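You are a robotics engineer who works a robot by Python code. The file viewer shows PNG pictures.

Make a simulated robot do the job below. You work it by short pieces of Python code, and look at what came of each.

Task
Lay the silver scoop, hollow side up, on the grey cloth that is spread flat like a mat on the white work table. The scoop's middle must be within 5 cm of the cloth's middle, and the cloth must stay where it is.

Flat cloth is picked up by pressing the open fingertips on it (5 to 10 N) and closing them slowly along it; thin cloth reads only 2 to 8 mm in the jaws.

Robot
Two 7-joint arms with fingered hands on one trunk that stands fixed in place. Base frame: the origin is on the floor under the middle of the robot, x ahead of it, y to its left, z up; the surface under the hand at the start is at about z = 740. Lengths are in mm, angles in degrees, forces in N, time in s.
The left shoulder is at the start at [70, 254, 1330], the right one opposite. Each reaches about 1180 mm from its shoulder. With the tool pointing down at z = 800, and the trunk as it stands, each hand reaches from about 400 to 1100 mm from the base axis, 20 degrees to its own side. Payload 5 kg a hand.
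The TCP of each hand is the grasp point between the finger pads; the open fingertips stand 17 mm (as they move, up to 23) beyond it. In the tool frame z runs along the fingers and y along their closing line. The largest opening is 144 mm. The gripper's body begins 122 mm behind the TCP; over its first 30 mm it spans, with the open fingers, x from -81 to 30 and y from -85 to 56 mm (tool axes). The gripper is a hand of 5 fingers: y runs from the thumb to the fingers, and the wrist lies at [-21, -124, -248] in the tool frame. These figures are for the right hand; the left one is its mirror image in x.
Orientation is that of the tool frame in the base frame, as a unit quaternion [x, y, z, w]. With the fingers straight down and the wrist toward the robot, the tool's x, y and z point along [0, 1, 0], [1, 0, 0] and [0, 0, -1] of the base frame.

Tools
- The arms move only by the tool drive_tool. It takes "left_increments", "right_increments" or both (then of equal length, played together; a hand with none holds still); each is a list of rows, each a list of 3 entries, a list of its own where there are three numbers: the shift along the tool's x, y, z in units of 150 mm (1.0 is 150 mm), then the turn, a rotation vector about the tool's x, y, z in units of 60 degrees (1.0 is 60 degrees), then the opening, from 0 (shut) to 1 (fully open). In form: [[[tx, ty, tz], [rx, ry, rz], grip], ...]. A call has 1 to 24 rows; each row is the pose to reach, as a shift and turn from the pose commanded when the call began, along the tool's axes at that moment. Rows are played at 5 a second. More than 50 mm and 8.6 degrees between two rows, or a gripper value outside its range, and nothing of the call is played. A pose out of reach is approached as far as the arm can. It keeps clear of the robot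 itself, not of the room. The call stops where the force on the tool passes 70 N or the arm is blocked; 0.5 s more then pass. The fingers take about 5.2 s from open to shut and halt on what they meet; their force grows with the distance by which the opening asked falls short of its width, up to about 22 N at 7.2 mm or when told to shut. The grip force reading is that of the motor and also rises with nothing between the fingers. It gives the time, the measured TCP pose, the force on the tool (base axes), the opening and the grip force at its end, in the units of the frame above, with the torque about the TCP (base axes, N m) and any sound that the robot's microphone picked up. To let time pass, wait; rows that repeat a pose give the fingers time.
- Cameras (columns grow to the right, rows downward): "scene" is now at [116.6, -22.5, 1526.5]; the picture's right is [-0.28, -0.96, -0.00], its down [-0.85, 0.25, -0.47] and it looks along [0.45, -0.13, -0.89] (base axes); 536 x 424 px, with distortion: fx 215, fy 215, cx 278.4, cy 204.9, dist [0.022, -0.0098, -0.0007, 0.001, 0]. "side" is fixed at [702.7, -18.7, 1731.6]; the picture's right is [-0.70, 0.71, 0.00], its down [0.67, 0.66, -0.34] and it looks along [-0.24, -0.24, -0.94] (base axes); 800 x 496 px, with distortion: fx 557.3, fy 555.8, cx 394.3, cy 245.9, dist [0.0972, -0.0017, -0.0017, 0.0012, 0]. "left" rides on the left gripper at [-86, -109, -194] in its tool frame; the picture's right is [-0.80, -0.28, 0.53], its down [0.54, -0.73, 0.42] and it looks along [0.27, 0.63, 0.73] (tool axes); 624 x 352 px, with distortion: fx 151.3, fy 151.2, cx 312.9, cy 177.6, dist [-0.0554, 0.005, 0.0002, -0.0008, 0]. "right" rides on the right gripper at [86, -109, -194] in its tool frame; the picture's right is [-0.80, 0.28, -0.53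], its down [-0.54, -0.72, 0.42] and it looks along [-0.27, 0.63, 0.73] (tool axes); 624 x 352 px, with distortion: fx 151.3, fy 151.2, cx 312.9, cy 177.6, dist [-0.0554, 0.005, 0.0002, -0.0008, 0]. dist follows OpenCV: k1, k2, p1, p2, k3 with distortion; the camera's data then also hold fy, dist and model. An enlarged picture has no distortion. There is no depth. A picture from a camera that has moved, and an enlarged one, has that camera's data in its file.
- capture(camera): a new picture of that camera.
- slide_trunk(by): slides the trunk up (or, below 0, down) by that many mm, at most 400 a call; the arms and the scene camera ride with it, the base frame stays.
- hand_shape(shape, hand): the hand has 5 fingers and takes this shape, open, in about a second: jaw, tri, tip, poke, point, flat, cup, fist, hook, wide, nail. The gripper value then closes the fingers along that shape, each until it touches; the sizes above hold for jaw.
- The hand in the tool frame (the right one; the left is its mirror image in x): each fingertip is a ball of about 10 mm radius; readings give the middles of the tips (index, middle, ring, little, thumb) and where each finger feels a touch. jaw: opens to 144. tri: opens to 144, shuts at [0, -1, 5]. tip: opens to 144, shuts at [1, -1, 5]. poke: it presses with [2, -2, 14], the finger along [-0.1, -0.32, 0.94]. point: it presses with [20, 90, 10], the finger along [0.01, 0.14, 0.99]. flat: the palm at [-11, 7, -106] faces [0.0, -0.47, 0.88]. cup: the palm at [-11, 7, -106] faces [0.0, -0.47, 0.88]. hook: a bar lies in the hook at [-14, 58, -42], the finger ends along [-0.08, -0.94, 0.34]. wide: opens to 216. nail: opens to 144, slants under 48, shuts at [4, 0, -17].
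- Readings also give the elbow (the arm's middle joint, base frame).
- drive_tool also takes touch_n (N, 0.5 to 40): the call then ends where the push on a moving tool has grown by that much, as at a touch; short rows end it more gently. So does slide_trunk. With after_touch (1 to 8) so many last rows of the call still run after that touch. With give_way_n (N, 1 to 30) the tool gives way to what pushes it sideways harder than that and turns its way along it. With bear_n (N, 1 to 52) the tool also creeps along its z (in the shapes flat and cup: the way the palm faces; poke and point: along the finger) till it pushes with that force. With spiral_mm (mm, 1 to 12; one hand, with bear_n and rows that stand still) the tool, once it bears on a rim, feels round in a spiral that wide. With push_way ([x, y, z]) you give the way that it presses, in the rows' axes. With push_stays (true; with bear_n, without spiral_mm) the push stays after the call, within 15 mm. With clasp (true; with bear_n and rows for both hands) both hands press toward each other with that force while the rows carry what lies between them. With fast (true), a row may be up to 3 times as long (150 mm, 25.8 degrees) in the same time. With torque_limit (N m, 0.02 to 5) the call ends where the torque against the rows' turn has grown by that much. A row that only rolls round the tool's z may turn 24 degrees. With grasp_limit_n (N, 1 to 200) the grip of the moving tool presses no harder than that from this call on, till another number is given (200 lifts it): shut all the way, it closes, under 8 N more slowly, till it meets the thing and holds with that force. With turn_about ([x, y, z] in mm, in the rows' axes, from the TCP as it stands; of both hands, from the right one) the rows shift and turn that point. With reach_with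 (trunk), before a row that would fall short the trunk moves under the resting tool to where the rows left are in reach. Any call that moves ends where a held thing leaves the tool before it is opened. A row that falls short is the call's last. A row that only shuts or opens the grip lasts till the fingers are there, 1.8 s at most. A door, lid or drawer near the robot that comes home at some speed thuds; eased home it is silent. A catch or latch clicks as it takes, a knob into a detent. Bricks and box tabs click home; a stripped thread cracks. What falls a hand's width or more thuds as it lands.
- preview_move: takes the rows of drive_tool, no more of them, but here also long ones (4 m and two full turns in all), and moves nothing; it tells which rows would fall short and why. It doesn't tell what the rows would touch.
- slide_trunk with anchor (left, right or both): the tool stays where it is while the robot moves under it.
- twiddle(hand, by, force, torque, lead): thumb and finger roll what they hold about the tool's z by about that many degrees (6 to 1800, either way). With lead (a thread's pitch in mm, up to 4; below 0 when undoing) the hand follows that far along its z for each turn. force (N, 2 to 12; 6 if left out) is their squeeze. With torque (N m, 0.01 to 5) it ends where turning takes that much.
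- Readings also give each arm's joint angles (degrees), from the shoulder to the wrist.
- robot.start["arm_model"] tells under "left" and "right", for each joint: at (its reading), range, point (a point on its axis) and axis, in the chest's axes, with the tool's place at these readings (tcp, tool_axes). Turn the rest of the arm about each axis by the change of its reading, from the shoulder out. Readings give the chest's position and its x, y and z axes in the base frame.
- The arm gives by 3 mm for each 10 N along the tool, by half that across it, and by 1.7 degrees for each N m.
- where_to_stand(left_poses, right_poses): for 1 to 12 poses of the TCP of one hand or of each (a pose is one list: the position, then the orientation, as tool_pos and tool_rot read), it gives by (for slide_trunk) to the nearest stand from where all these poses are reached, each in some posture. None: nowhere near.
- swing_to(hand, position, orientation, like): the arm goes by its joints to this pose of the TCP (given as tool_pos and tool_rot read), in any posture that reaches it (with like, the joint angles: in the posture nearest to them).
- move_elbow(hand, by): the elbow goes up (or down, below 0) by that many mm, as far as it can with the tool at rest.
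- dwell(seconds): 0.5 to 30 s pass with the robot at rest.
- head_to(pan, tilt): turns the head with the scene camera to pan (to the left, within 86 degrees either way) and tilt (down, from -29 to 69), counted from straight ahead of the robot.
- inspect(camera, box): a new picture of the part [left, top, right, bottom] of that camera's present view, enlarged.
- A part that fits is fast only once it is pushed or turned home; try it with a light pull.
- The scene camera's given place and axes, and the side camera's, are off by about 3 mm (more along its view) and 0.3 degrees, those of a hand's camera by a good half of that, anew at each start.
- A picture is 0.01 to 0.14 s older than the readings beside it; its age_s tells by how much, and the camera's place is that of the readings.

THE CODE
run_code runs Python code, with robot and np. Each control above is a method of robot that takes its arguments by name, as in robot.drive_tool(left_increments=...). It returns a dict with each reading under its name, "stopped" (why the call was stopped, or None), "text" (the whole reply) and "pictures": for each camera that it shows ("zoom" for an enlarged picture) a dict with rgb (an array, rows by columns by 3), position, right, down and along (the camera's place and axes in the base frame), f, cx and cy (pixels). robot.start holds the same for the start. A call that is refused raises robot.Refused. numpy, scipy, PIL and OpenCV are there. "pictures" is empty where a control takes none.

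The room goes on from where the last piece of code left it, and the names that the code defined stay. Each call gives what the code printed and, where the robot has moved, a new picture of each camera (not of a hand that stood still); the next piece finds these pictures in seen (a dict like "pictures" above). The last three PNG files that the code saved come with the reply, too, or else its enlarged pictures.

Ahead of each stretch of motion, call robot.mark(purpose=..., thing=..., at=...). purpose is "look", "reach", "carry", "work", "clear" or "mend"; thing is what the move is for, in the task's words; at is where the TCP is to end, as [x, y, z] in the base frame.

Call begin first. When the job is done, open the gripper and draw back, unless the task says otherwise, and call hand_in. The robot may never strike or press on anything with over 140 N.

Request:
begin()

```text
The code runs in /workdir/runs/start0.
time: 0.0
left_tool_pos: [597.8, -75.4, 947.2]
left_tool_rot: [0.707, 0.707, 0.0, -0.001]
left_wrist_force: [0.3, 0.3, 0.1]
left_moment: [-0.01, -0.02, 0.0]
left_opening: 143.7
left_grip_force: 0.0
left_shape: jaw
left_fingertips: [[-8.9, 81.0, 6.0], [16.0, 82.7, 7.0], [39.3, 83.2, 0.3], [61.1, 80.6, -27.3], [-0.3, -83.0, 3.1]]
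left_joint angles: [20.6, -5.2, -40.6, 118.7, -15.3, -108.5, 33.7]
left_elbow: [259.2, 188.6, 905.5]
right_tool_pos: [487.4, -567.5, 1028.1]
right_tool_rot: [0.707, 0.707, -0.001, -0.001]
right_wrist_force: [0.3, 0.5, -0.4]
right_moment: [-0.01, 0.01, 0.01]
right_opening: 143.7
right_grip_force: 0.1
right_shape: jaw
right_fingertips: [[8.6, 81.3, 4.7], [-16.4, 83.2, 6.3], [-38.5, 83.1, 0.1], [-60.5, 80.2, -26.4], [-0.1, -83.1, 3.2]]
right_joint angles: [-31.8, 56.4, 45.2, 130.3, 63.2, -77.8, 14.1]
right_elbow: [-37.4, -655.9, 1114.5]
trunk travel left (down, up): [-428.0, 512.0]
chest position: [3.4, -3.8, 1329.0]
chest axes: [[1.0, 0.0, -0.0032], [0.0, 1.0, 0.003], [0.0032, -0.003, 1.0]]
head pan, tilt: [-16.2, 62.0]
at 0 s; pictures: scene, right, left, side
```

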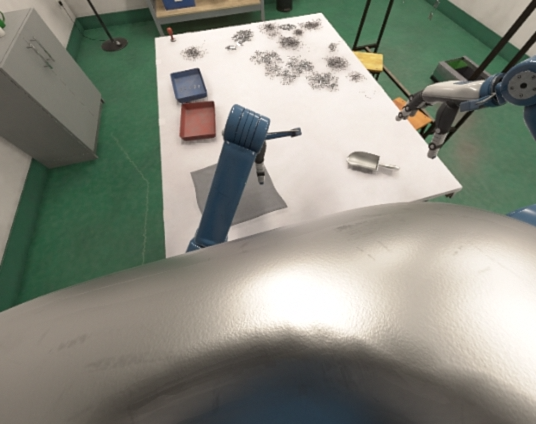

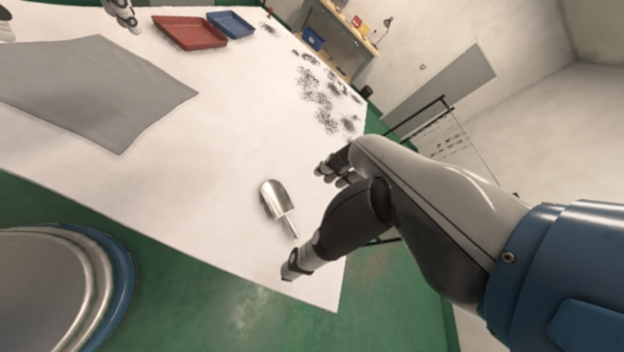

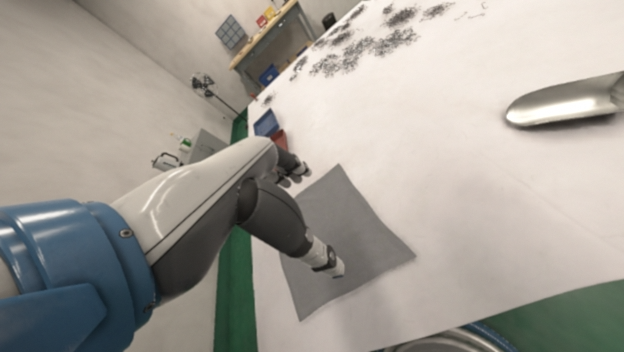

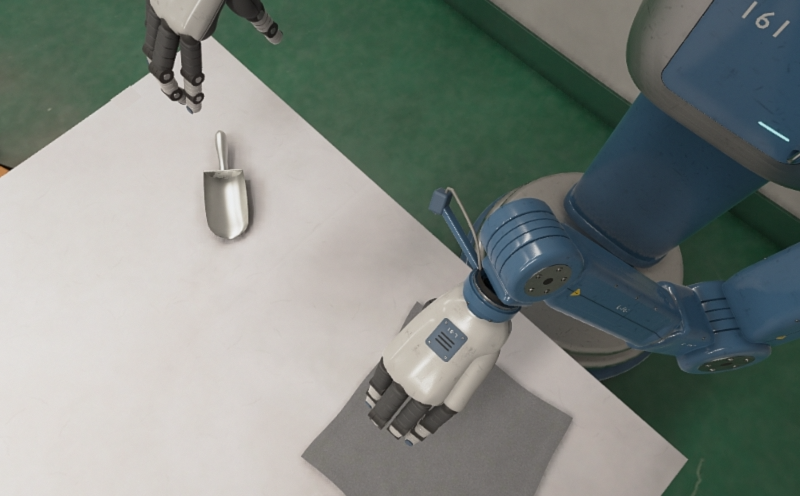

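```python
print(robot.start.keys())
P=robot.start['pictures']
for k,v in P.items(): print(k,{a:(b if a!='rgb' else b.shape) for a,b in v.items()})
z1=robot.inspect(camera='side',box=[160,115,300,255])
z2=robot.inspect(camera='scene',box=[330,125,420,200])
z3=robot.inspect(camera='right',box=[235,165,325,255])
for z in (z1,z2,z3):
    print(z['text']); print({a:(b if a!='rgb' else b.shape) for a,b in z['pictures']['zoom'].items()})
print(robot.start['arm_model'])
```

```text
dict_keys(['stopped', 'text', 'time', 'left_tool_pos', 'left_tool_rot', 'left_wrist_force', 'left_moment', 'left_opening', 'left_grip_force', 'left_shape', 'left_fingertips', 'left_joint angles', 'left_elbow', 'right_tool_pos', 'right_tool_rot', 'right_wrist_force', 'right_moment', 'right_opening', 'right_grip_force', 'right_shape', 'right_fingertips', 'right_joint angles', 'right_elbow', 'trunk travel left (down, up)', 'chest position', 'chest axes', 'head pan, tilt', 'pictures', 'arm_model'])
scene {'position': array([ 116.6,  -22.5, 1526.5]), 'right': array([-0.2784, -0.9604, -0.002 ]), 'down': array([-0.8499,  0.2474, -0.4653]), 'along': array([ 0.4474, -0.1278, -0.8852]), 'f': 215.0, 'cx': 278.4, 'cy': 204.9, 'fy': 215.0, 'dist': array([ 0.022 , -0.0098, -0.0007,  0.001 ,  0.    ]), 'model': 'radial', 'age_s': 0.04, 'rgb': (424, 536, 3)}
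right {'position': array([ 380.6, -482.5, 1222.7]), 'right': array([ 0.2864, -0.7955,  0.534 ]), 'down': array([-0.7257, -0.5439, -0.4212]), 'along': array([ 0.6255, -0.2669, -0.7331]), 'f': 151.3, 'cx': 312.9, 'cy': 177.6, 'fy': 151.2, 'dist': array([-0.0554,  0.005 ,  0.0002, -0.0008,  0.    ]), 'model': 'radial', 'age_s': 0.052, 'rgb': (352, 624, 3)}
left {'position': array([ 489.6, -162.3, 1141.5]), 'right': array([-0.2853, -0.7957, -0.5344]), 'down': array([-0.7261,  0.5434, -0.4214]), 'along': array([ 0.6256,  0.2678, -0.7328]), 'f': 151.3, 'cx': 312.9, 'cy': 177.6, 'fy': 151.2, 'dist': array([-0.0554,  0.005 ,  0.0002, -0.0008,  0.    ]), 'model': 'radial', 'age_s': 0.024, 'rgb': (352, 624, 3)}
side {'position': array([ 702.7,  -18.7, 1731.6]), 'right': array([-0.6994,  0.7148,  0.    ]), 'down': array([ 0.6724,  0.6579, -0.3391]), 'along': array([-0.2424, -0.2372, -0.9408]), 'f': 557.3, 'cx': 394.3, 'cy': 245.9, 'fy': 555.8, 'dist': array([ 0.0972, -0.0017, -0.0017,  0.0012,  0.    ]), 'model': 'radial', 'age_s': 0.024, 'rgb': (496, 800, 3)}
3.59 times; it has an f, cx and cy of its own
{'position': array([ 702.7,  -18.7, 1731.6]), 'right': array([-0.6994,  0.7148,  0.    ]), 'down': array([ 0.6724,  0.6579, -0.3391]), 'along': array([-0.2424, -0.2372, -0.9408]), 'f': 1998.2, 'cx': 981.4, 'cy': 466.4, 'age_s': 0.024, 'rgb': (499, 800, 3)}
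5.64 times; it has an f, cx and cy of its own
{'position': array([ 116.6,  -22.5, 1526.5]), 'right': array([-0.2784, -0.9604, -0.002 ]), 'down': array([-0.8499,  0.2474, -0.4653]), 'along': array([ 0.4474, -0.1278, -0.8852]), 'f': 1212.2, 'cx': -272.1, 'cy': 448.1, 'age_s': 0.04, 'rgb': (421, 536, 3)}
3.79 times; it has an f, cx and cy of its own
{'position': array([ 380.6, -482.5, 1222.7]), 'right': array([ 0.2864, -0.7955,  0.534 ]), 'down': array([-0.7257, -0.5439, -0.4212]), 'along': array([ 0.6255, -0.2669, -0.7331]), 'f': 572.9, 'cx': 440.3, 'cy': 48.4, 'age_s': 0.052, 'rgb': (350, 624, 3)}
{'left': {'at': [20.6, -5.16, -40.56, 118.73, -15.27, -108.55, 33.69], 'range': [[-66.0, 170.0], [-23.0, 147.0], [-147.0, 147.0], [2.0, 144.0], [-164.0, 164.0], [-115.0, 115.0], [-172.0, 172.0]], 'point': [[65.8, 175.7, 0.1], [65.8, 257.7, -0.1], [115.4, 244.7, -130.8], [255.4, 191.6, -424.3], [338.0, 105.6, -346.1], [465.8, -47.9, -130.7], [499.1, -48.1, -174.4]], 'axis': [[0.0, -1.0, 0.003], [0.935, 0.0011, 0.3547], [-0.3533, 0.0928, 0.9309], [-0.6322, -0.7571, -0.1645], [-0.4349, 0.5225, -0.7334], [-0.441, -0.8337, -0.3324], [-0.606, 0.0034, 0.7955]], 'slides': [False, False, False, False, False, False, False], 'tcp': [591.4, -70.3, -378.2], 'tool_axes': [[-0.0003, 1.0, -0.0045], [1.0, 0.0003, 0.0052], [0.0052, -0.0045, -1.0]]}, 'right': {'at': [-31.85, 56.39, 45.2, 130.32, 63.15, -77.84, 14.06], 'range': [[-66.0, 170.0], [-23.0, 147.0], [-147.0, 147.0], [2.0, 144.0], [-164.0, 164.0], [-115.0, 115.0], [-172.0, 172.0]], 'point': [[65.8, -167.7, 1.2], [65.8, -249.7, 1.4], [25.0, -366.8, -64.4], [-38.3, -653.9, -213.2], [96.6, -651.9, -166.7], [355.6, -581.3, -47.5], [388.9, -581.5, -91.3]], 'axis': [[0.0, -1.0, 0.003], [-0.8511, 0.0016, 0.525], [-0.2906, -0.8342, -0.4687], [-0.2958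, -0.3875, 0.8731], [0.8818, 0.2406, 0.4055], [0.194, -0.969, 0.153], [0.6059, -0.0043, -0.7955]], 'slides': [False, False, False, False, False, False, False], 'tcp': [481.2, -561.3, -295.2], 'tool_axes': [[-0.0008, 1.0, -0.006], [1.0, 0.0008, 0.0052], [0.0052, -0.006, -1.0]]}}
at 0 s; pictures: 002_zoom.png, 003_zoom.png, 004_zoom.png
```

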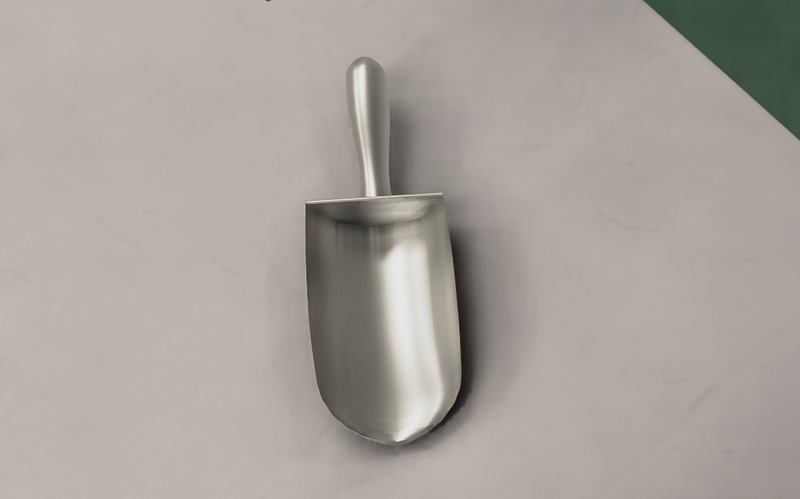

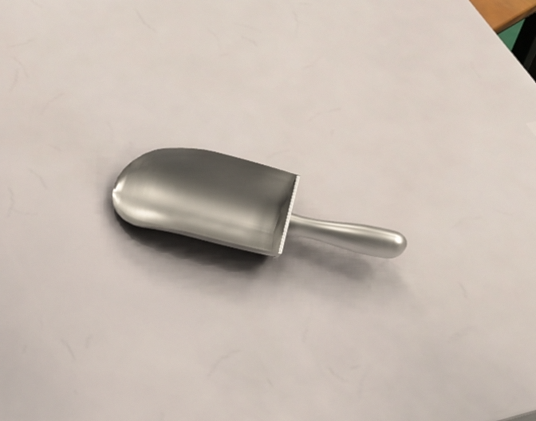

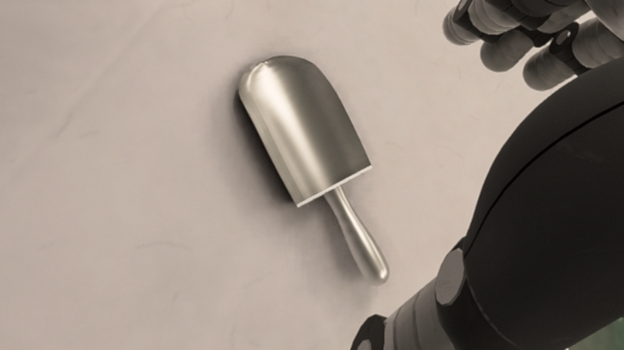

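```python
import cv2
from scipy.spatial.transform import Rotation as R, Slerp
def ray(p,u,v):
    if 'dist' in p:
        K=np.array([[p['f'],0,p['cx']],[0,p.get('fy',p['f']),p['cy']],[0,0,1]])
        x,y=cv2.undistortPointsIter(np.array([[[u,v]]],float),K,np.array(p['dist']),None,None,(3,100,1e-9))[0,0]
    else: x,y=(u-p['cx'])/p['f'],(v-p['cy'])/p['f']
    d=p['right']*x+p['down']*y+p['along']
    return np.array(p['position'],float),d/np.linalg.norm(d)
def onz(p,u,v,z):
    o,d=ray(p,u,v); return o+d*(z-o[2])/d[2]
def tri(obs):
    A=np.zeros((3,3));b=np.zeros(3);rs=[ray(*o) for o in obs]
    for o,d in rs:
        M=np.eye(3)-np.outer(d,d);A+=M;b+=M@o
    X=np.linalg.solve(A,b)
    return X.round(1),[round(float(np.linalg.norm(np.cross(X-o,d))),1) for o,d in rs]
def proj(p,X):
    d=np.array(X,float)-p['position'];c=np.array([d@p['right'],d@p['down'],d@p['along']])
    if 'dist' in p:
        K=np.array([[p['f'],0,p['cx']],[0,p.get('fy',p['f']),p['cy']],[0,0,1]])
        return cv2.projectPoints(c[None],np.zeros(3),np.zeros(3),K,np.array(p['dist']))[0][0,0]
    return np.array([p['cx']+p['f']*c[0]/c[2],p['cy']+p['f']*c[1]/c[2]])
a,b,c=[z['pictures']['zoom'] for z in (z1,z2,z3)]
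print('handle end ball',tri([(a,366,77),(b,394,243),(c,378,271)]))
print('handle tip',tri([(a,365,58),(b,407,246),(c,384,281)]))
print('A',tri([(a,306,202),(b,298,175),(c,371,165)]))
print('B',tri([(a,442,194),(b,279,254),(c,297,207)]))
print('tip',tri([(a,398,444),(b,113,190),(c,262,60)]))
print('neck',tri([(a,377,192),(b,295,221),(c,334,194)]))
print('table corner R',tri([(P['side'],211,37),(P['scene'],462,188),(P['right'],337,313)]))
z4=robot.inspect(camera='side',box=[280,280,600,496])
z5=robot.inspect(camera='scene',box=[175,145,305,245])
z6=robot.inspect(camera='left',box=[250,150,450,335])
```

```text
handle end ball (array([ 527.4, -668.3,  770.5]), [5.3, 5.8, 1.1])
handle tip (array([ 521.1, -675.1,  773.3]), [4.4, 5.1, 1.7])
A (array([ 601. , -623.1,  781.8]), [3.9, 4.1, 0.7])
B (array([ 544.7, -584.2,  765.5]), [3.7, 3.8, 0.1])
tip (array([ 653.3, -499.3,  746.2]), [3.7, 4.7, 1.3])
neck (array([ 568.4, -608.1,  768.8]), [3.7, 4.7, 1.1])
table corner R (array([ 376.1, -900.5,  735.9]), [13.6, 7.3, 6.7])
at 0 s; pictures: 005_zoom.png, 006_zoom.png, 007_zoom.png
```

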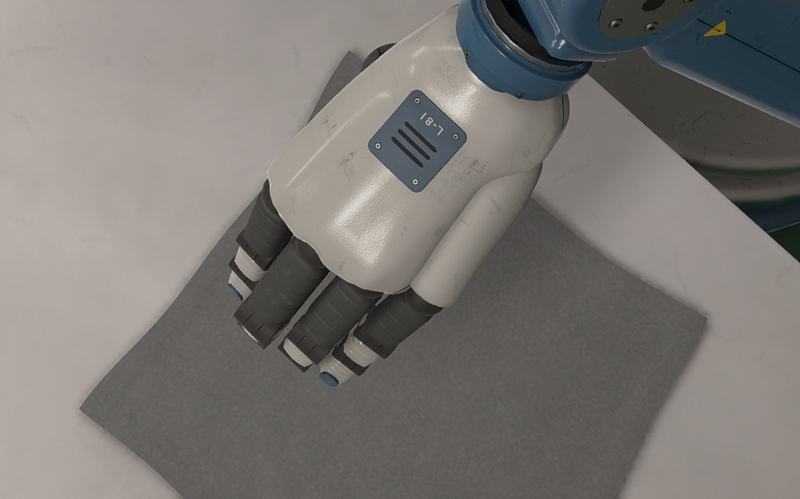

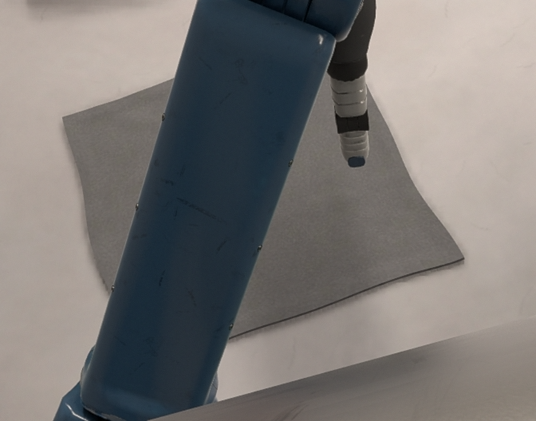

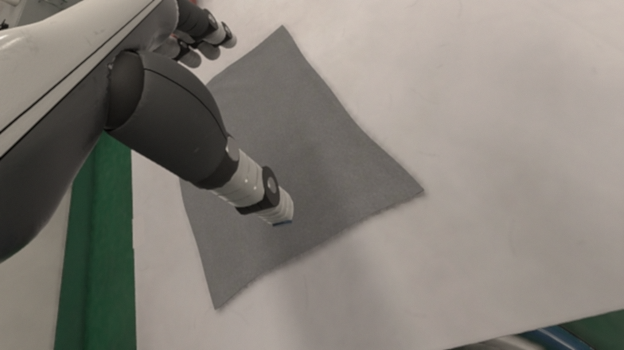

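```python
d,e,f=[z['pictures']['zoom'] for z in (z4,z5,z6)]
print('near right',tri([(d,350,50),(e,464,260),(f,424,191),(P['right'],119,155)]))
print('far right',tri([(d,80,408),(f,283,25),(P['right'],198,93)]))
print('near left',tri([(d,707,318),(f,216,309)]))
for n,o in dict(nr=[(d,350,50),(e,464,260),(f,424,191),(P['right'],119,155)],fr=[(d,80,408),(f,283,25),(P['right'],198,93)],nl=[(d,707,318),(f,216,309)],fl=[(e,63,117),(P['right'],100,34)]).items():
    print(n,[onz(*x,742).round(0) for x in o])
z7=robot.inspect(camera='left',box=[495,55,624,145])
z8=robot.inspect(camera='right',box=[250,172,310,245])
z9=robot.inspect(camera='side',box=[180,120,270,200])
```

```text
near right (array([ 495.1, -165.2,  743.5]), [2.1, 4.5, 1.7, 1.7])
far right (array([ 816.5, -120.9,  742.7]), [0.7, 1.6, 1.7])
near left (array([459.2, 159. , 738.7]), [1.9, 1.9])
nr [array([ 495., -163.,  742.]), array([ 493., -169.,  742.]), array([ 497., -164.,  742.]), array([ 497., -163.,  742.])]
fr [array([ 817., -121.,  742.]), array([ 818., -122.,  742.]), array([ 815., -120.,  742.])]
nl [array([458., 159., 742.]), array([461., 155., 742.])]
fl [array([781., 196., 742.]), array([786., 205., 742.])]
at 0 s; pictures: 008_zoom.png, 009_zoom.png, 010_zoom.png
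```

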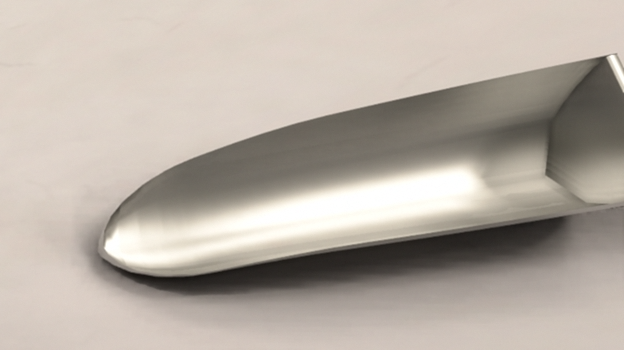

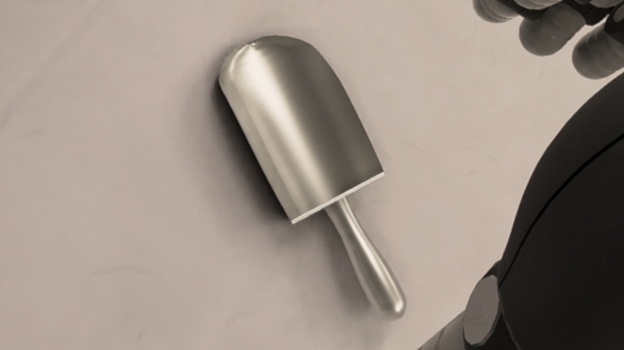

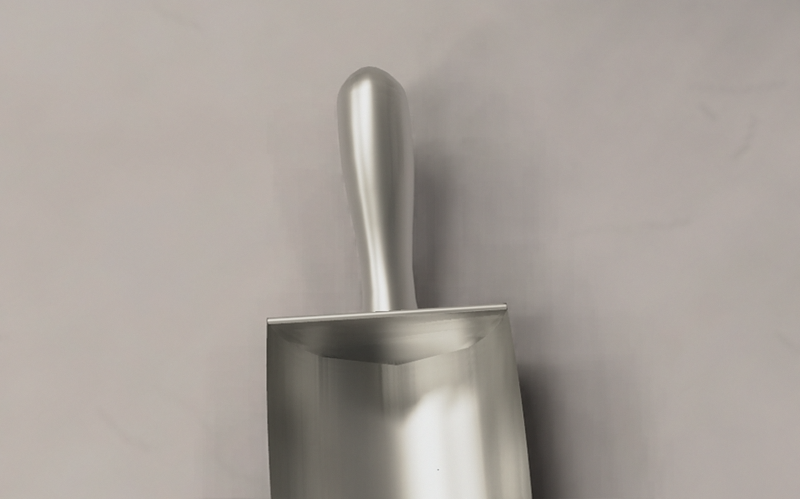

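```python
R0=R.from_matrix(np.array([[0,1,0],[1,0,0],[0,0,-1]],float).T)
def yawR(deg): return R.from_euler('z',deg,degrees=True)*R0
S=robot.start
cmd={h:[np.array(S[h+'_tool_pos'],float),R.from_quat(S[h+'_tool_rot']),1.0] for h in('left','right')}
def to_rows(h,poses):
    p0,r0,_=cmd[h]
    return [[(r0.inv().apply(p-p0)/150).tolist(),(np.degrees((r0.inv()*r).as_rotvec())/60).tolist(),float(g)] for p,r,g in poses]
def line(h,p,r=None,g=None,n=10,ease=True,start=None):
    p0,r0,g0=start or cmd[h]; p=np.array(p,float); r=r0 if r is None else r; g=g0 if g is None else g
    sl=Slerp([0,1],R.concatenate([r0,r]));out=[]
    for i in range(1,n+1):
        t=i/n;s=(1-np.cos(np.pi*t))/2 if ease else t
        out.append((p0+(p-p0)*s,sl(min(1,s)),g0+(g-g0)*t))
    return out
def go(h,poses,**kw):
    res=robot.drive_tool(**{h+'_increments':to_rows(h,poses)},**kw)
    if res['stopped'] is None: cmd[h]=list(poses[-1])
    else: cmd[h]=[np.array(res[h+'_tool_pos'],float),R.from_quat(res[h+'_tool_rot']),poses[-1][2]]
    print(res['text']);return res
print(robot.preview_move(left_increments=to_rows('left',line('left',[540,360,1000],n=16)))['text'])
pp=[(np.array(p,float),yawR(y),.5) for p,y in [([549,-636,850],-37),([549,-636,767],-37),([549,-636,860],-37),([636,-44,860],-5),([636,-44,768],-5),([636,-44,860],-5),([540,-330,980],-5)]]
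print(robot.preview_move(right_increments=to_rows('right',pp),left_increments=to_rows('left',[(np.array([540,360,1000.]),R0,1)]*len(pp)))['text'])
print('trays',onz(P['scene'],181,140,745),onz(P['scene'],215,137,745))
```

```text
every row is in reach
left fingertips at the last pose, as now bent (base frame): [[619.0, 351.0, 995.0], [620.0, 376.0, 994.0], [621.0, 399.0, 1000.0], [618.0, 421.0, 1027.0], [455.0, 360.0, 997.0]]
every row is in reach
left fingertips at the last pose, as now bent (base frame): [[619.0, 351.0, 995.0], [620.0, 376.0, 994.0], [621.0, 399.0, 1000.0], [618.0, 421.0, 1027.0], [455.0, 360.0, 997.0]]
right fingertips at the last pose, as now bent (base frame): [[621.0, -327.0, 976.0], [619.0, -352.0, 975.0], [618.0, -375.0, 981.0], [613.0, -397.0, 1007.0], [456.0, -322.0, 977.0]]
trays [985.59812889 220.02922357 745.        ] [959.85997631  58.74522396 745.        ]
at 0 s; pictures: scene, side
```

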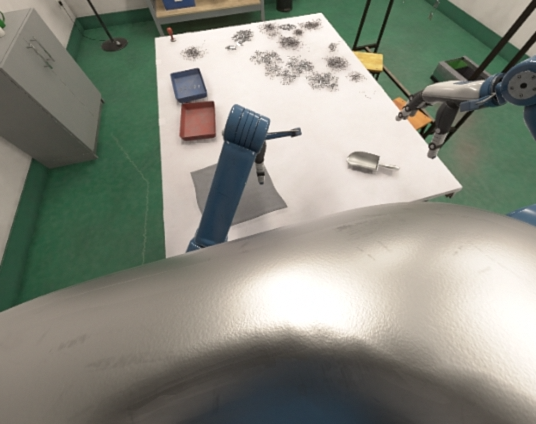

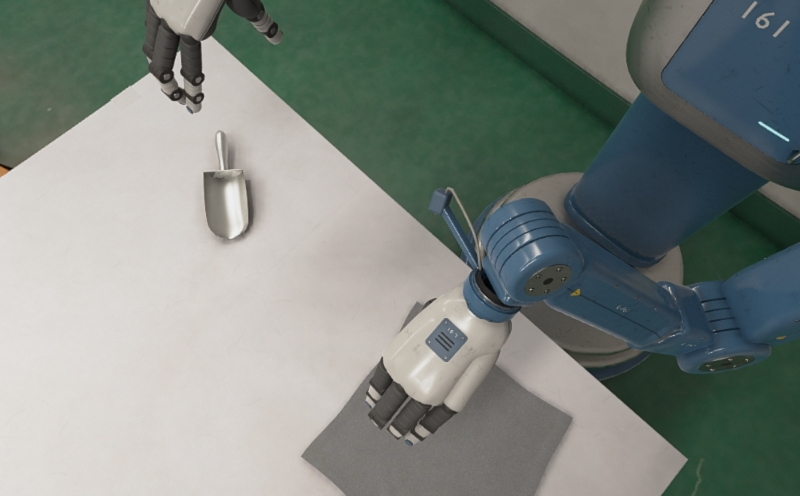

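```python
robot.mark(purpose='clear',thing='grey cloth',at=[560,350,1000])
r=go('left',line('left',[560,350,1000],n=15))
if r['stopped'] is None:
    robot.mark(purpose='reach',thing='silver scoop',at=[549,-636,767])
    r=go('right',line('right',[549,-636,835],yawR(-37),0.48,n=14))
    y1=robot.inspect(camera='right',box=[190,130,400,300])
```

```text
time: 4.0
left_tool_pos: [559.0, 350.3, 1001.3]
left_tool_rot: [0.707, 0.707, 0.001, -0.001]
left_wrist_force: [0.0, -0.1, -1.2]
left_moment: [-0.05, -0.01, 0.03]
left_opening: 143.8
left_grip_force: 0.1
left_shape: jaw
left_fingertips: [[-8.9, 81.0, 6.0], [16.0, 82.7, 7.0], [39.3, 83.2, 0.3], [61.1, 80.6, -27.3], [-0.3, -83.0, 3.1]]
left_joint angles: [7.2, 34.4, 4.4, 138.2, 32.7, -103.2, 22.8]
left_elbow: [151.8, 521.8, 953.8]
right_tool_pos: [486.8, -566.5, 1027.6]
right_tool_rot: [0.707, 0.707, 0.0, -0.001]
right_wrist_force: [-0.4, 0.4, 0.0]
right_moment: [-0.01, 0.03, 0.01]
right_opening: 143.7
right_grip_force: 0.0
right_shape: jaw
right_fingertips: [[8.6, 81.3, 4.7], [-16.4, 83.2, 6.3], [-38.5, 83.1, 0.1], [-60.5, 80.2, -26.4], [-0.1, -83.1, 3.2]]
right_joint angles: [-31.9, 56.3, 45.1, 130.0, 63.3, -77.7, 13.8]
right_elbow: [-36.6, -658.4, 1111.6]
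left joints allow a turn about the tool's z of: [230.0, -30.0]
trunk travel left (down, up): [-428.0, 512.0]
chest position: [5.2, 0.2, 1330.8]
chest axes: [[1.0, 0.0001, -0.0028], [-0.0001, 1.0, 0.001], [0.0028, -0.001, 1.0]]
head pan, tilt: [-16.2, 62.0]
time: 7.9
left_tool_pos: [558.9, 350.3, 1001.2]
left_tool_rot: [0.707, 0.707, 0.0, -0.001]
left_wrist_force: [-0.1, 0.5, 0.1]
left_moment: [0.0, 0.0, 0.04]
left_opening: 143.8
left_grip_force: 0.0
left_shape: jaw
left_fingertips: [[-8.9, 81.0, 6.0], [16.0, 82.7, 7.0], [39.3, 83.2, 0.3], [61.1, 80.6, -27.3], [-0.3, -83.0, 3.1]]
left_joint angles: [7.3, 34.4, 4.5, 138.2, 32.8, -103.4, 22.9]
left_elbow: [154.2, 519.1, 953.8]
right_tool_pos: [548.2, -636.8, 836.3]
right_tool_rot: [0.896, 0.445, 0.001, -0.001]
right_wrist_force: [-0.4, 0.3, 0.5]
right_moment: [0.0, 0.02, 0.01]
right_opening: 69.0
right_grip_force: 0.1
right_shape: jaw
right_fingertips: [[8.1, 43.8, 5.4], [-14.7, 45.2, 5.2], [-38.7, 45.4, -0.6], [-61.4, 47.3, -16.8], [0.2, -46.1, 4.2]]
right_joint angles: [-18.5, 48.2, 17.0, 115.0, 24.9, -74.0, 46.7]
right_elbow: [7.2, -608.4, 1029.9]
right joints allow a turn about the tool's z of: [60.0, -220.0]
trunk travel left (down, up): [-428.0, 512.0]
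chest position: [3.9, -1.3, 1329.4]
chest axes: [[1.0, 0.0, -0.003], [0.0, 1.0, 0.0009], [0.003, -0.0009, 1.0]]
head pan, tilt: [-16.2, 62.0]
at 8 s; pictures: scene, right, left, side, 016_zoom.png
```

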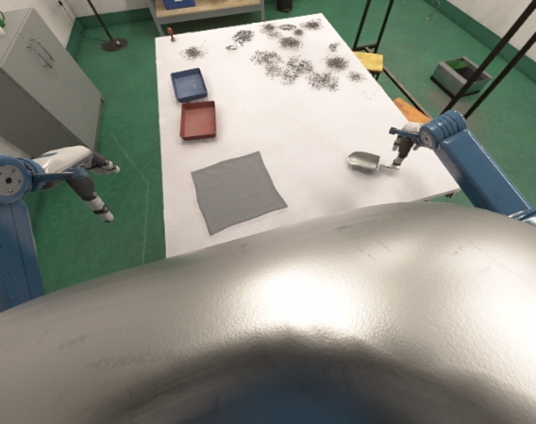

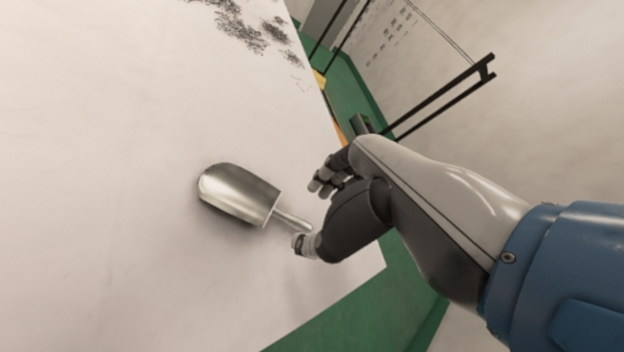

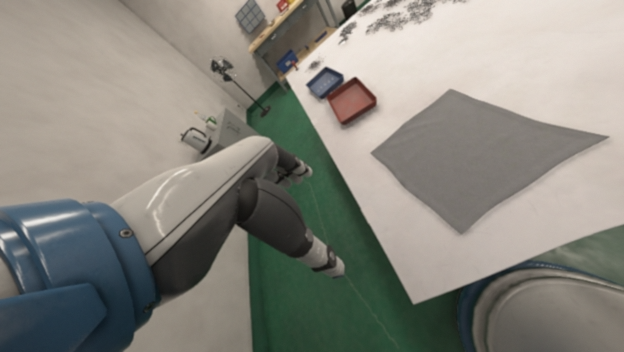

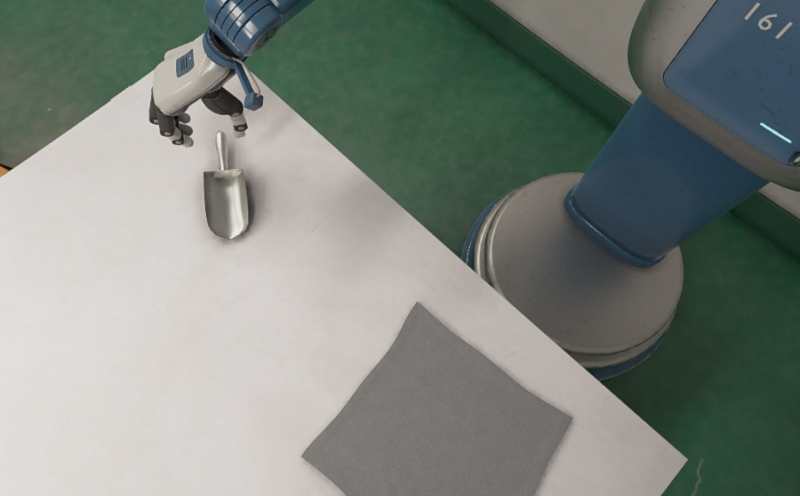

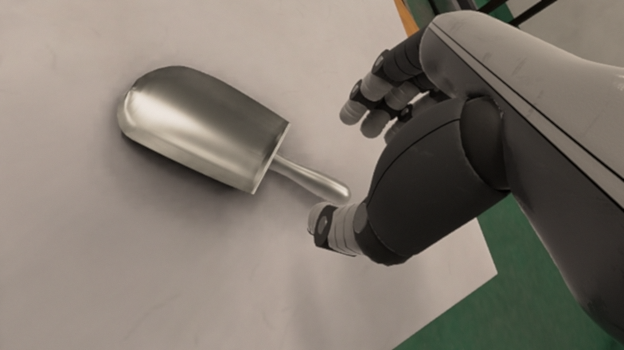

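```python
g=y1['pictures']['zoom']
for n,o in dict(ball=[(a,366,79),(c,377,270),(g,339,193),(b,394,243)],A=[(a,306,202),(c,371,165),(g,289,122),(b,298,175)],B=[(a,442,194),(c,297,207),(g,253,194),(b,279,254)],corner=[(P['side'],211,37),(P['right'],337,313),(g,497,274),(P['scene'],462,188)]).items():
    print(n,tri(o[:3]),tri(o),tri([o[0],o[2]]))
from PIL import Image,ImageDraw
y2=robot.inspect(camera='right',box=[240,175,340,250]);h_=y2['pictures']['zoom']
im=Image.fromarray(h_['rgb']).resize((1248,2*h_['rgb'].shape[0]));D=ImageDraw.Draw(im)
for z,col in((767,'red'),(740,'blue')):
    for s in(-39,-16,0,9,40):
        u,v=proj(h_,np.array([549+.6*s,-636+.8*s,z]))*2;D.ellipse([u-3,v-3,u+3,v+3],fill=col)
im.save('ov.png')
L=seen['left'];Sc=seen['scene'];Sd=seen['side']
cs=[tri([(L,609,137),(Sc,288,207),(Sd,418,301)]),tri([(L,450,89),(Sc,259,151),(Sd,302,457)]),tri([(L,461,233),(Sc,210,236),(Sd,573,418)]),tri([(L,370,153),(Sc,191,172)])]
print(cs,np.mean([x[0] for x in cs],0))
```

```text
ball (array([ 528.9, -667. ,  765.4]), [2.1, 2.3, 1.2]) (array([ 527.7, -667.1,  769.8]), [4.9, 1.3, 2.3, 7.2]) (array([ 527.8, -670.3,  758.5]), [1.0, 1.0])
A (array([ 602.4, -622.1,  778.7]), [1.5, 1.8, 0.4]) (array([ 601.1, -622.2,  782. ]), [3.3, 0.8, 1.9, 4.7]) (array([ 601.9, -620.7,  779.6]), [0.6, 0.6])
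B (array([ 545.1, -584. ,  760.7]), [0.9, 1.6, 1.0]) (array([ 544.3, -583.4,  766.2]), [3.5, 0.5, 1.5, 4.1]) (array([ 544.5, -584.6,  757.7]), [0.0, 0.0])
corner (array([ 379.7, -887.6,  747.4]), [11.4, 9.1, 2.5]) (array([ 376.2, -898.3,  739.5]), [14.4, 6.0, 2.6, 6.6]) (array([ 396.6, -840.5,  784.6]), [0.3, 0.3])
[(array([ 495. , -166.2,  743. ]), [3.6, 4.0, 3.9]), (array([ 816.9, -122.4,  743.4]), [1.6, 4.1, 4.2]), (array([460.2, 156.2, 741.9]), [4.8, 3.4, 3.6]), (array([790.2, 197.4, 732.3]), [0.6, 0.6])] [640.575  16.25  740.15 ]
at 8 s; pictures: ov.png
```

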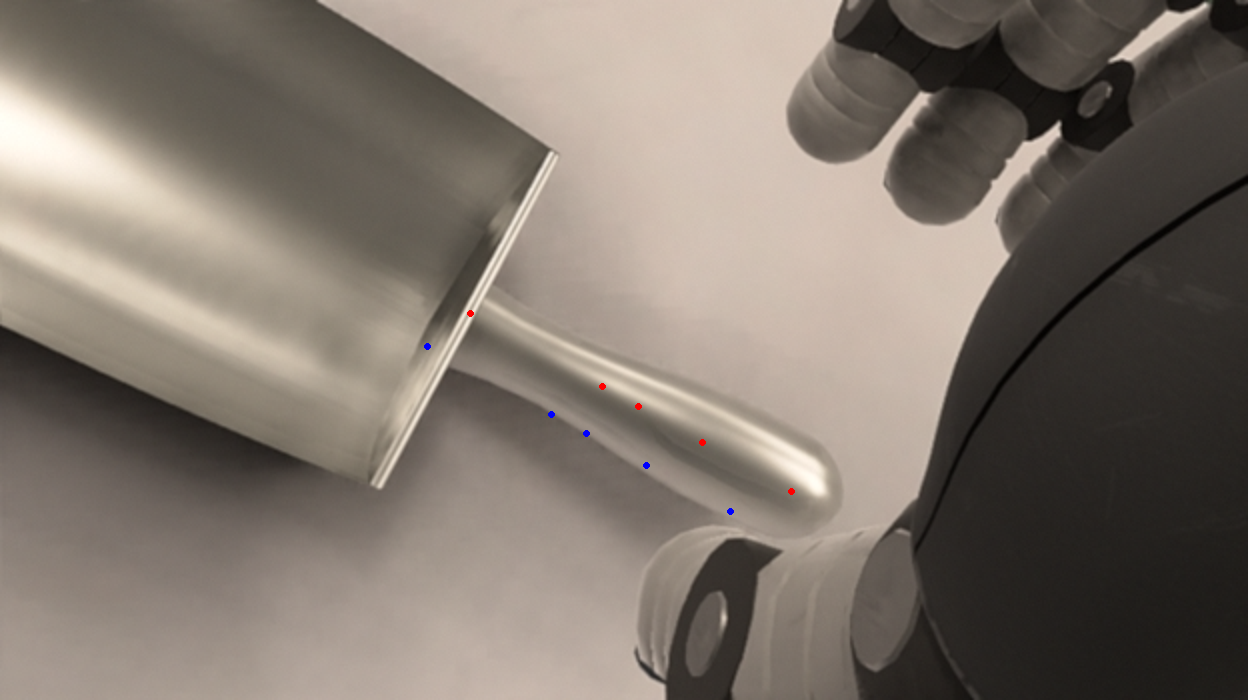

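```python
robot.mark(purpose='reach',thing='silver scoop',at=[553,-633,761])
r=go('right',line('right',[553,-633,761],yawR(-36),0.33,n=10),touch_n=5)
y3=robot.inspect(camera='right',box=[230,130,400,270])
if r['stopped'] is None:
    p,q,_=cmd['right']
    r=go('right',[(p,q,0.0),(p,q,0.0)])
    y4=robot.inspect(camera='right',box=[190,110,400,270])
    y5=robot.inspect(camera='side',box=[150,90,300,250])
```

```text
time: 11.5
left_tool_pos: [559.0, 350.4, 1001.2]
left_tool_rot: [0.707, 0.707, 0.0, -0.001]
left_wrist_force: [-0.7, -0.2, -1.7]
left_moment: [0.01, 0.02, 0.02]
left_opening: 143.8
left_grip_force: 0.1
left_shape: jaw
left_fingertips: [[-8.9, 81.0, 6.0], [16.0, 82.7, 7.0], [39.3, 83.2, 0.3], [61.1, 80.6, -27.3], [-0.3, -83.0, 3.1]]
left_joint angles: [7.3, 34.4, 4.5, 138.2, 32.7, -103.3, 22.8]
left_elbow: [154.2, 519.1, 953.8]
right_tool_pos: [551.9, -632.8, 762.2]
right_tool_rot: [0.891, 0.453, 0.0, 0.0]
right_wrist_force: [-0.6, 0.1, -0.5]
right_moment: [0.02, -0.02, 0.01]
right_opening: 48.5
right_grip_force: 0.0
right_shape: jaw
right_fingertips: [[7.5, 34.3, 5.5], [-16.0, 33.6, 5.4], [-39.6, 34.9, -0.4], [-61.5, 37.8, -18.1], [0.5, -34.7, 3.8]]
right_joint angles: [-17.8, 45.0, 11.9, 108.8, 20.6, -66.3, 46.0]
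right_elbow: [1.6, -591.6, 1010.7]
right joints allow a turn about the tool's z of: [210.0, -210.0]
trunk travel left (down, up): [-428.0, 512.0]
chest position: [3.9, -1.2, 1329.7]
chest axes: [[1.0, 0.0, -0.003], [0.0, 1.0, 0.0008], [0.003, -0.0008, 1.0]]
head pan, tilt: [-16.2, 62.0]
time: 13.9
left_tool_pos: [558.9, 350.4, 1001.2]
left_tool_rot: [0.707, 0.707, 0.0, -0.001]
left_wrist_force: [0.4, 0.1, 0.0]
left_mean force: [0.06, -0.02, -0.06]
left_moment: [-0.01, 0.02, 0.0]
left_opening: 143.8
left_grip_force: 0.0
left_shape: jaw
left_fingertips: [[-8.9, 81.0, 6.0], [16.0, 82.7, 7.0], [39.3, 83.2, 0.3], [61.1, 80.6, -27.3], [-0.3, -83.0, 3.1]]
left_joint angles: [7.3, 34.4, 4.5, 138.2, 32.7, -103.3, 22.8]
left_elbow: [154.2, 519.1, 953.8]
right_tool_pos: [551.9, -632.7, 762.3]
right_tool_rot: [0.891, 0.453, 0.001, -0.001]
right_wrist_force: [-0.2, -0.8, 0.2]
right_mean force: [-0.18, 0.1, 0.08]
right_moment: [0.02, -0.02, 0.03]
right_opening: 9.5
right_grip_force: 22.3
right_shape: jaw
right_fingertips: [[7.5, 13.4, 6.0], [-16.0, 12.6, 5.8], [-38.4, 12.5, -0.6], [-61.0, 11.5, -17.8], [1.4, -16.9, 3.2]]
right_touch: [[8.2, 6.6, 3.3], [-16.2, 5.8, 1.9], [-37.8, 4.2, -2.9], -, [0.1, -9.6, 2.1]]
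right_joint angles: [-17.9, 45.0, 11.9, 108.8, 20.7, -66.2, 46.0]
right_elbow: [1.6, -591.6, 1010.7]
right joints allow a turn about the tool's z of: [210.0, -210.0]
trunk travel left (down, up): [-428.0, 512.0]
chest position: [3.9, -1.2, 1329.7]
chest axes: [[1.0, 0.0, -0.003], [0.0, 1.0, 0.0008], [0.003, -0.0008, 1.0]]
head pan, tilt: [-16.2, 62.0]
at 14 s; pictures: scene, right, side, 020_zoom.png, 022_zoom.png, 023_zoom.png
```

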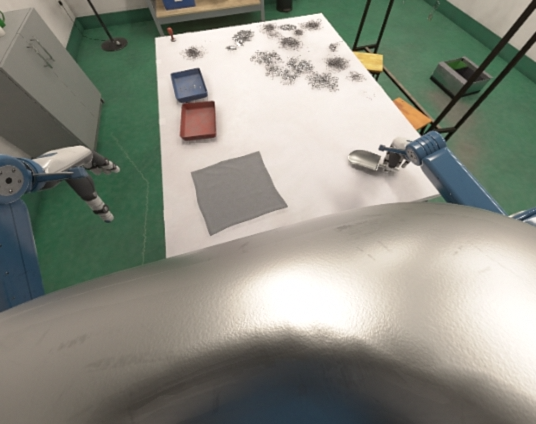

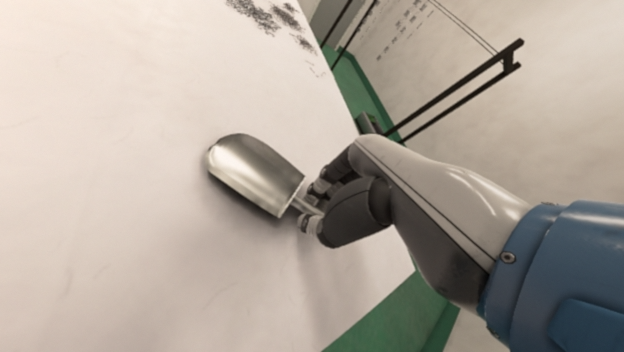

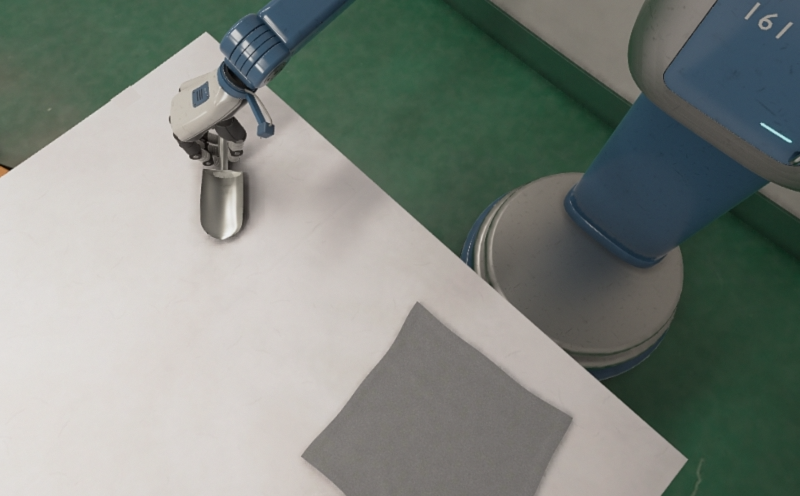

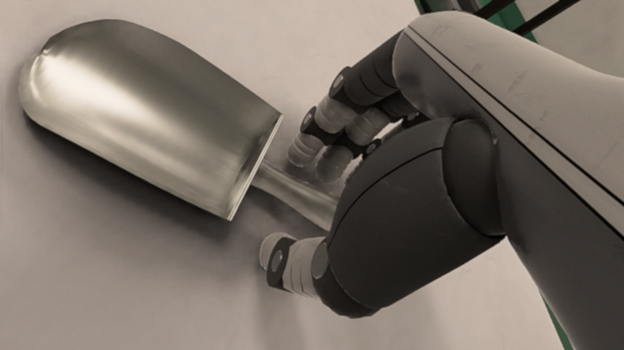

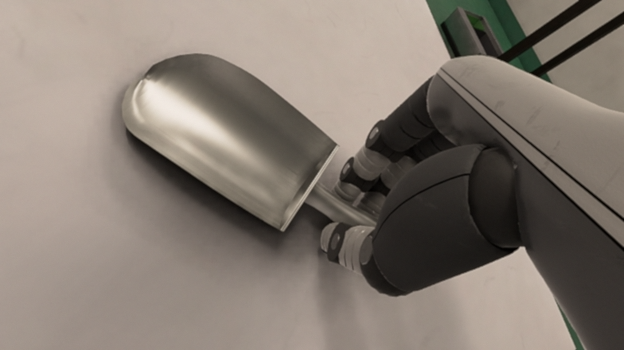

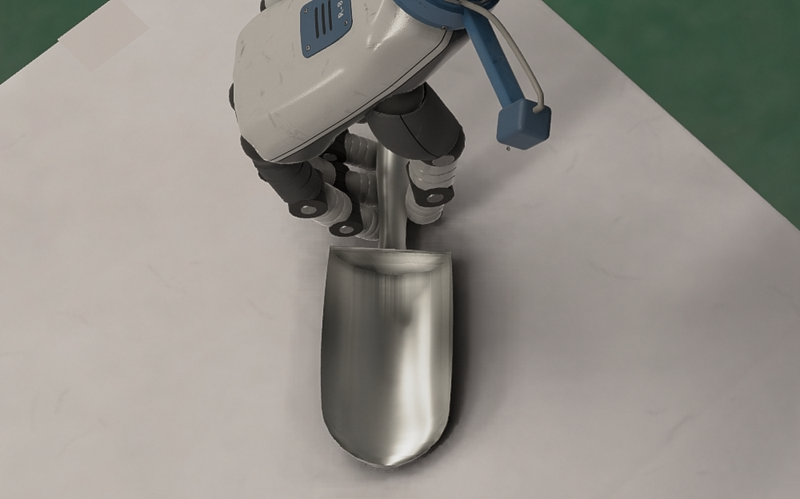

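```python
robot.mark(purpose='carry',thing='silver scoop',at=[632,-42,764])
r=go('right',line('right',[555,-625,810],n=5))
y6=robot.inspect(camera='right',box=[190,110,400,270])
y7=robot.inspect(camera='side',box=[140,90,290,250])
```

```text
time: 15.4
left_tool_pos: [559.0, 350.3, 1001.1]
left_tool_rot: [0.707, 0.707, 0.0, -0.001]
left_wrist_force: [-0.2, -0.7, 0.7]
left_moment: [0.03, -0.02, 0.03]
left_opening: 143.8
left_grip_force: 0.0
left_shape: jaw
left_fingertips: [[-8.9, 81.0, 6.0], [16.0, 82.7, 7.0], [39.3, 83.2, 0.3], [61.1, 80.6, -27.3], [-0.3, -83.0, 3.1]]
left_joint angles: [7.3, 34.4, 4.5, 138.2, 32.7, -103.3, 22.8]
left_elbow: [154.3, 522.6, 951.6]
right_tool_pos: [554.5, -624.1, 811.7]
right_tool_rot: [0.891, 0.454, 0.0, 0.0]
right_wrist_force: [-0.3, -0.2, -0.8]
right_moment: [-0.03, 0.04, 0.03]
right_opening: 9.2
right_grip_force: 21.8
right_shape: jaw
right_fingertips: [[9.0, 14.3, 5.8], [-16.0, 12.6, 5.8], [-38.4, 12.5, -0.6], [-61.0, 11.5, -17.8], [1.4, -16.9, 3.2]]
right_touch: [[9.6, 7.1, 3.0], [-14.2, 6.0, 1.5], [-38.1, 4.1, -2.7], -, [0.7, -9.5, 1.5]]
right_joint angles: [-17.7, 47.3, 13.9, 113.5, 23.0, -71.7, 47.0]
right_elbow: [7.0, -604.0, 1024.0]
right joints allow a turn about the tool's z of: [210.0, -220.0]
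trunk travel left (down, up): [-428.0, 512.0]
chest position: [4.0, -1.3, 1329.8]
chest axes: [[1.0, 0.0, -0.0031], [0.0, 1.0, 0.0009], [0.0031, -0.0009, 1.0]]
head pan, tilt: [-16.2, 62.0]
at 15 s; pictures: scene, right, side, 026_zoom.png, 027_zoom.png
```

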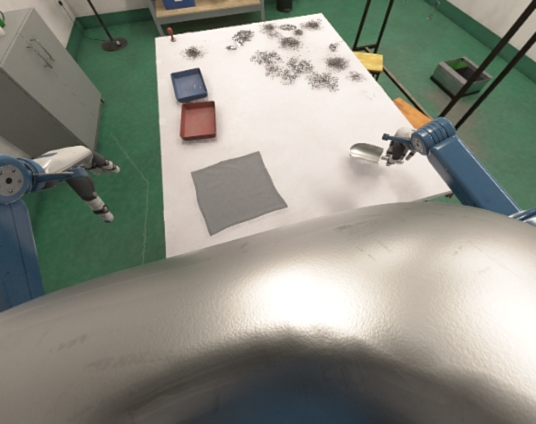

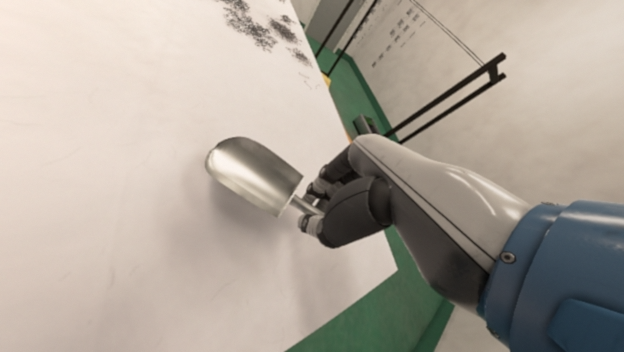

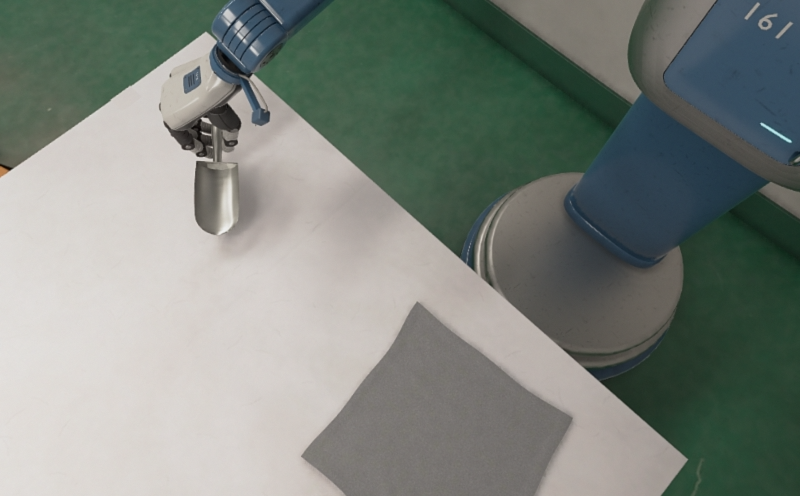

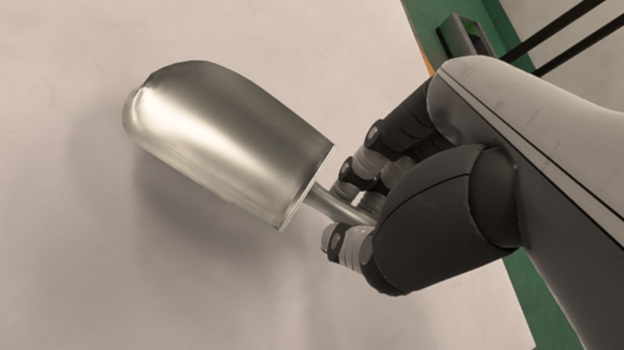

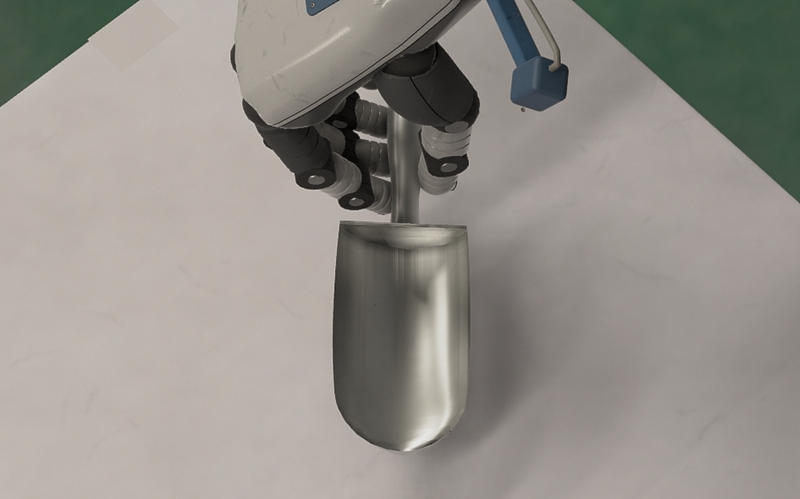

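```python
g6,g7=y6['pictures']['zoom'],y7['pictures']['zoom']
pt=np.array(r['right_tool_pos']);Rt=R.from_quat(r['right_tool_rot'])
for n,o in dict(A=[(g6,333,145),(g7,340,222)],B=[(g6,281,231),(g7,467,227)],tip=[(g6,137,89),(g7,399,452)]).items():
    X,e_=tri(o);print(n,X,e_,Rt.inv().apply(X-pt).round(1))
Rp=yawR(-10);mid=np.array([639,17,0.])
tp=mid-Rp.apply([64,2,0]);tp[2]=785;print(tp)
poses=line('right',tp,Rp,n=22)
poses=[(p+np.array([0,0,35*np.sin(np.pi*(i+1)/22)]),q,g_) for i,(p,q,g_) in enumerate(poses)]
pv=robot.preview_move(right_increments=to_rows('right',poses))['text'];print(pv)
if pv.startswith('every row'):
    robot.mark(purpose='carry',thing='silver scoop',at=[float(tp[0]),float(tp[1]),764])
    r=go('right',poses)
    y8=robot.inspect(camera='right',box=[190,110,400,270])
    y9=robot.inspect(camera='scene',box=[175,135,305,245])
```

```text
A [ 603.3 -613.4  831.3] [0.5, 0.5] [ 37.3  33.2 -19.6]
B [ 551.  -572.6  809. ] [1.3, 1.3] [ 39.6 -33.1   2.7]
tip [ 667.6 -499.4  785.3] [2.3, 2.3] [167.4  18.2  26.4]
[625.91690112 -45.68039984 785.        ]
every row is in reach
right fingertips at the last pose, as now bent (base frame): [[641.0, -38.0, 780.0], [635.0, -63.0, 781.0], [630.0, -85.0, 786.0], [627.0, -107.0, 803.0], [609.0, -41.0, 782.0]]
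time: 17.8
left_tool_pos: [559.6, 351.9, 999.7]
left_tool_rot: [0.707, 0.707, 0.0, -0.001]
left_wrist_force: [0.7, 1.6, -0.6]
left_moment: [-0.05, 0.0, 0.01]
left_opening: 143.8
left_grip_force: 0.0
left_shape: jaw
left_fingertips: [[-8.9, 81.0, 6.0], [16.0, 82.7, 7.0], [39.3, 83.2, 0.3], [61.1, 80.6, -27.3], [-0.3, -83.0, 3.1]]
left_joint angles: [7.3, 34.4, 4.4, 138.3, 32.7, -103.4, 22.9]
left_elbow: [155.2, 524.7, 953.8]
right_tool_pos: [588.7, -352.4, 834.0]
right_tool_rot: [0.839, 0.545, -0.002, 0.007]
right_wrist_force: [-0.4, 0.3, -0.3]
right_moment: [-0.07, 0.1, 0.02]
right_opening: 0.0
right_grip_force: 9.7
right_shape: jaw
right_fingertips: [[8.8, 8.3, 5.9], [-15.5, 6.8, 6.1], [-38.8, 7.8, 0.6], [-59.8, 10.2, -16.4], [-0.1, -9.6, 4.3]]
right_joint angles: [0.1, 36.7, -13.7, 126.9, 7.5, -89.6, 51.1]
right_elbow: [104.4, -526.3, 950.8]
right joints allow a turn about the tool's z of: [70.0, -250.0]
trunk travel left (down, up): [-427.0, 513.0]
chest position: [5.1, 2.1, 1329.1]
chest axes: [[1.0, -0.0004, -0.0038], [0.0004, 1.0, -0.0009], [0.0038, 0.0009, 1.0]]
head pan, tilt: [-16.2, 62.0]
stopped in row 11 (right hand): the held thing left the tool; the commanded pose is now the measured one
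at 19 s; pictures: scene, right, side, 031_zoom.png, 032_zoom.png
```

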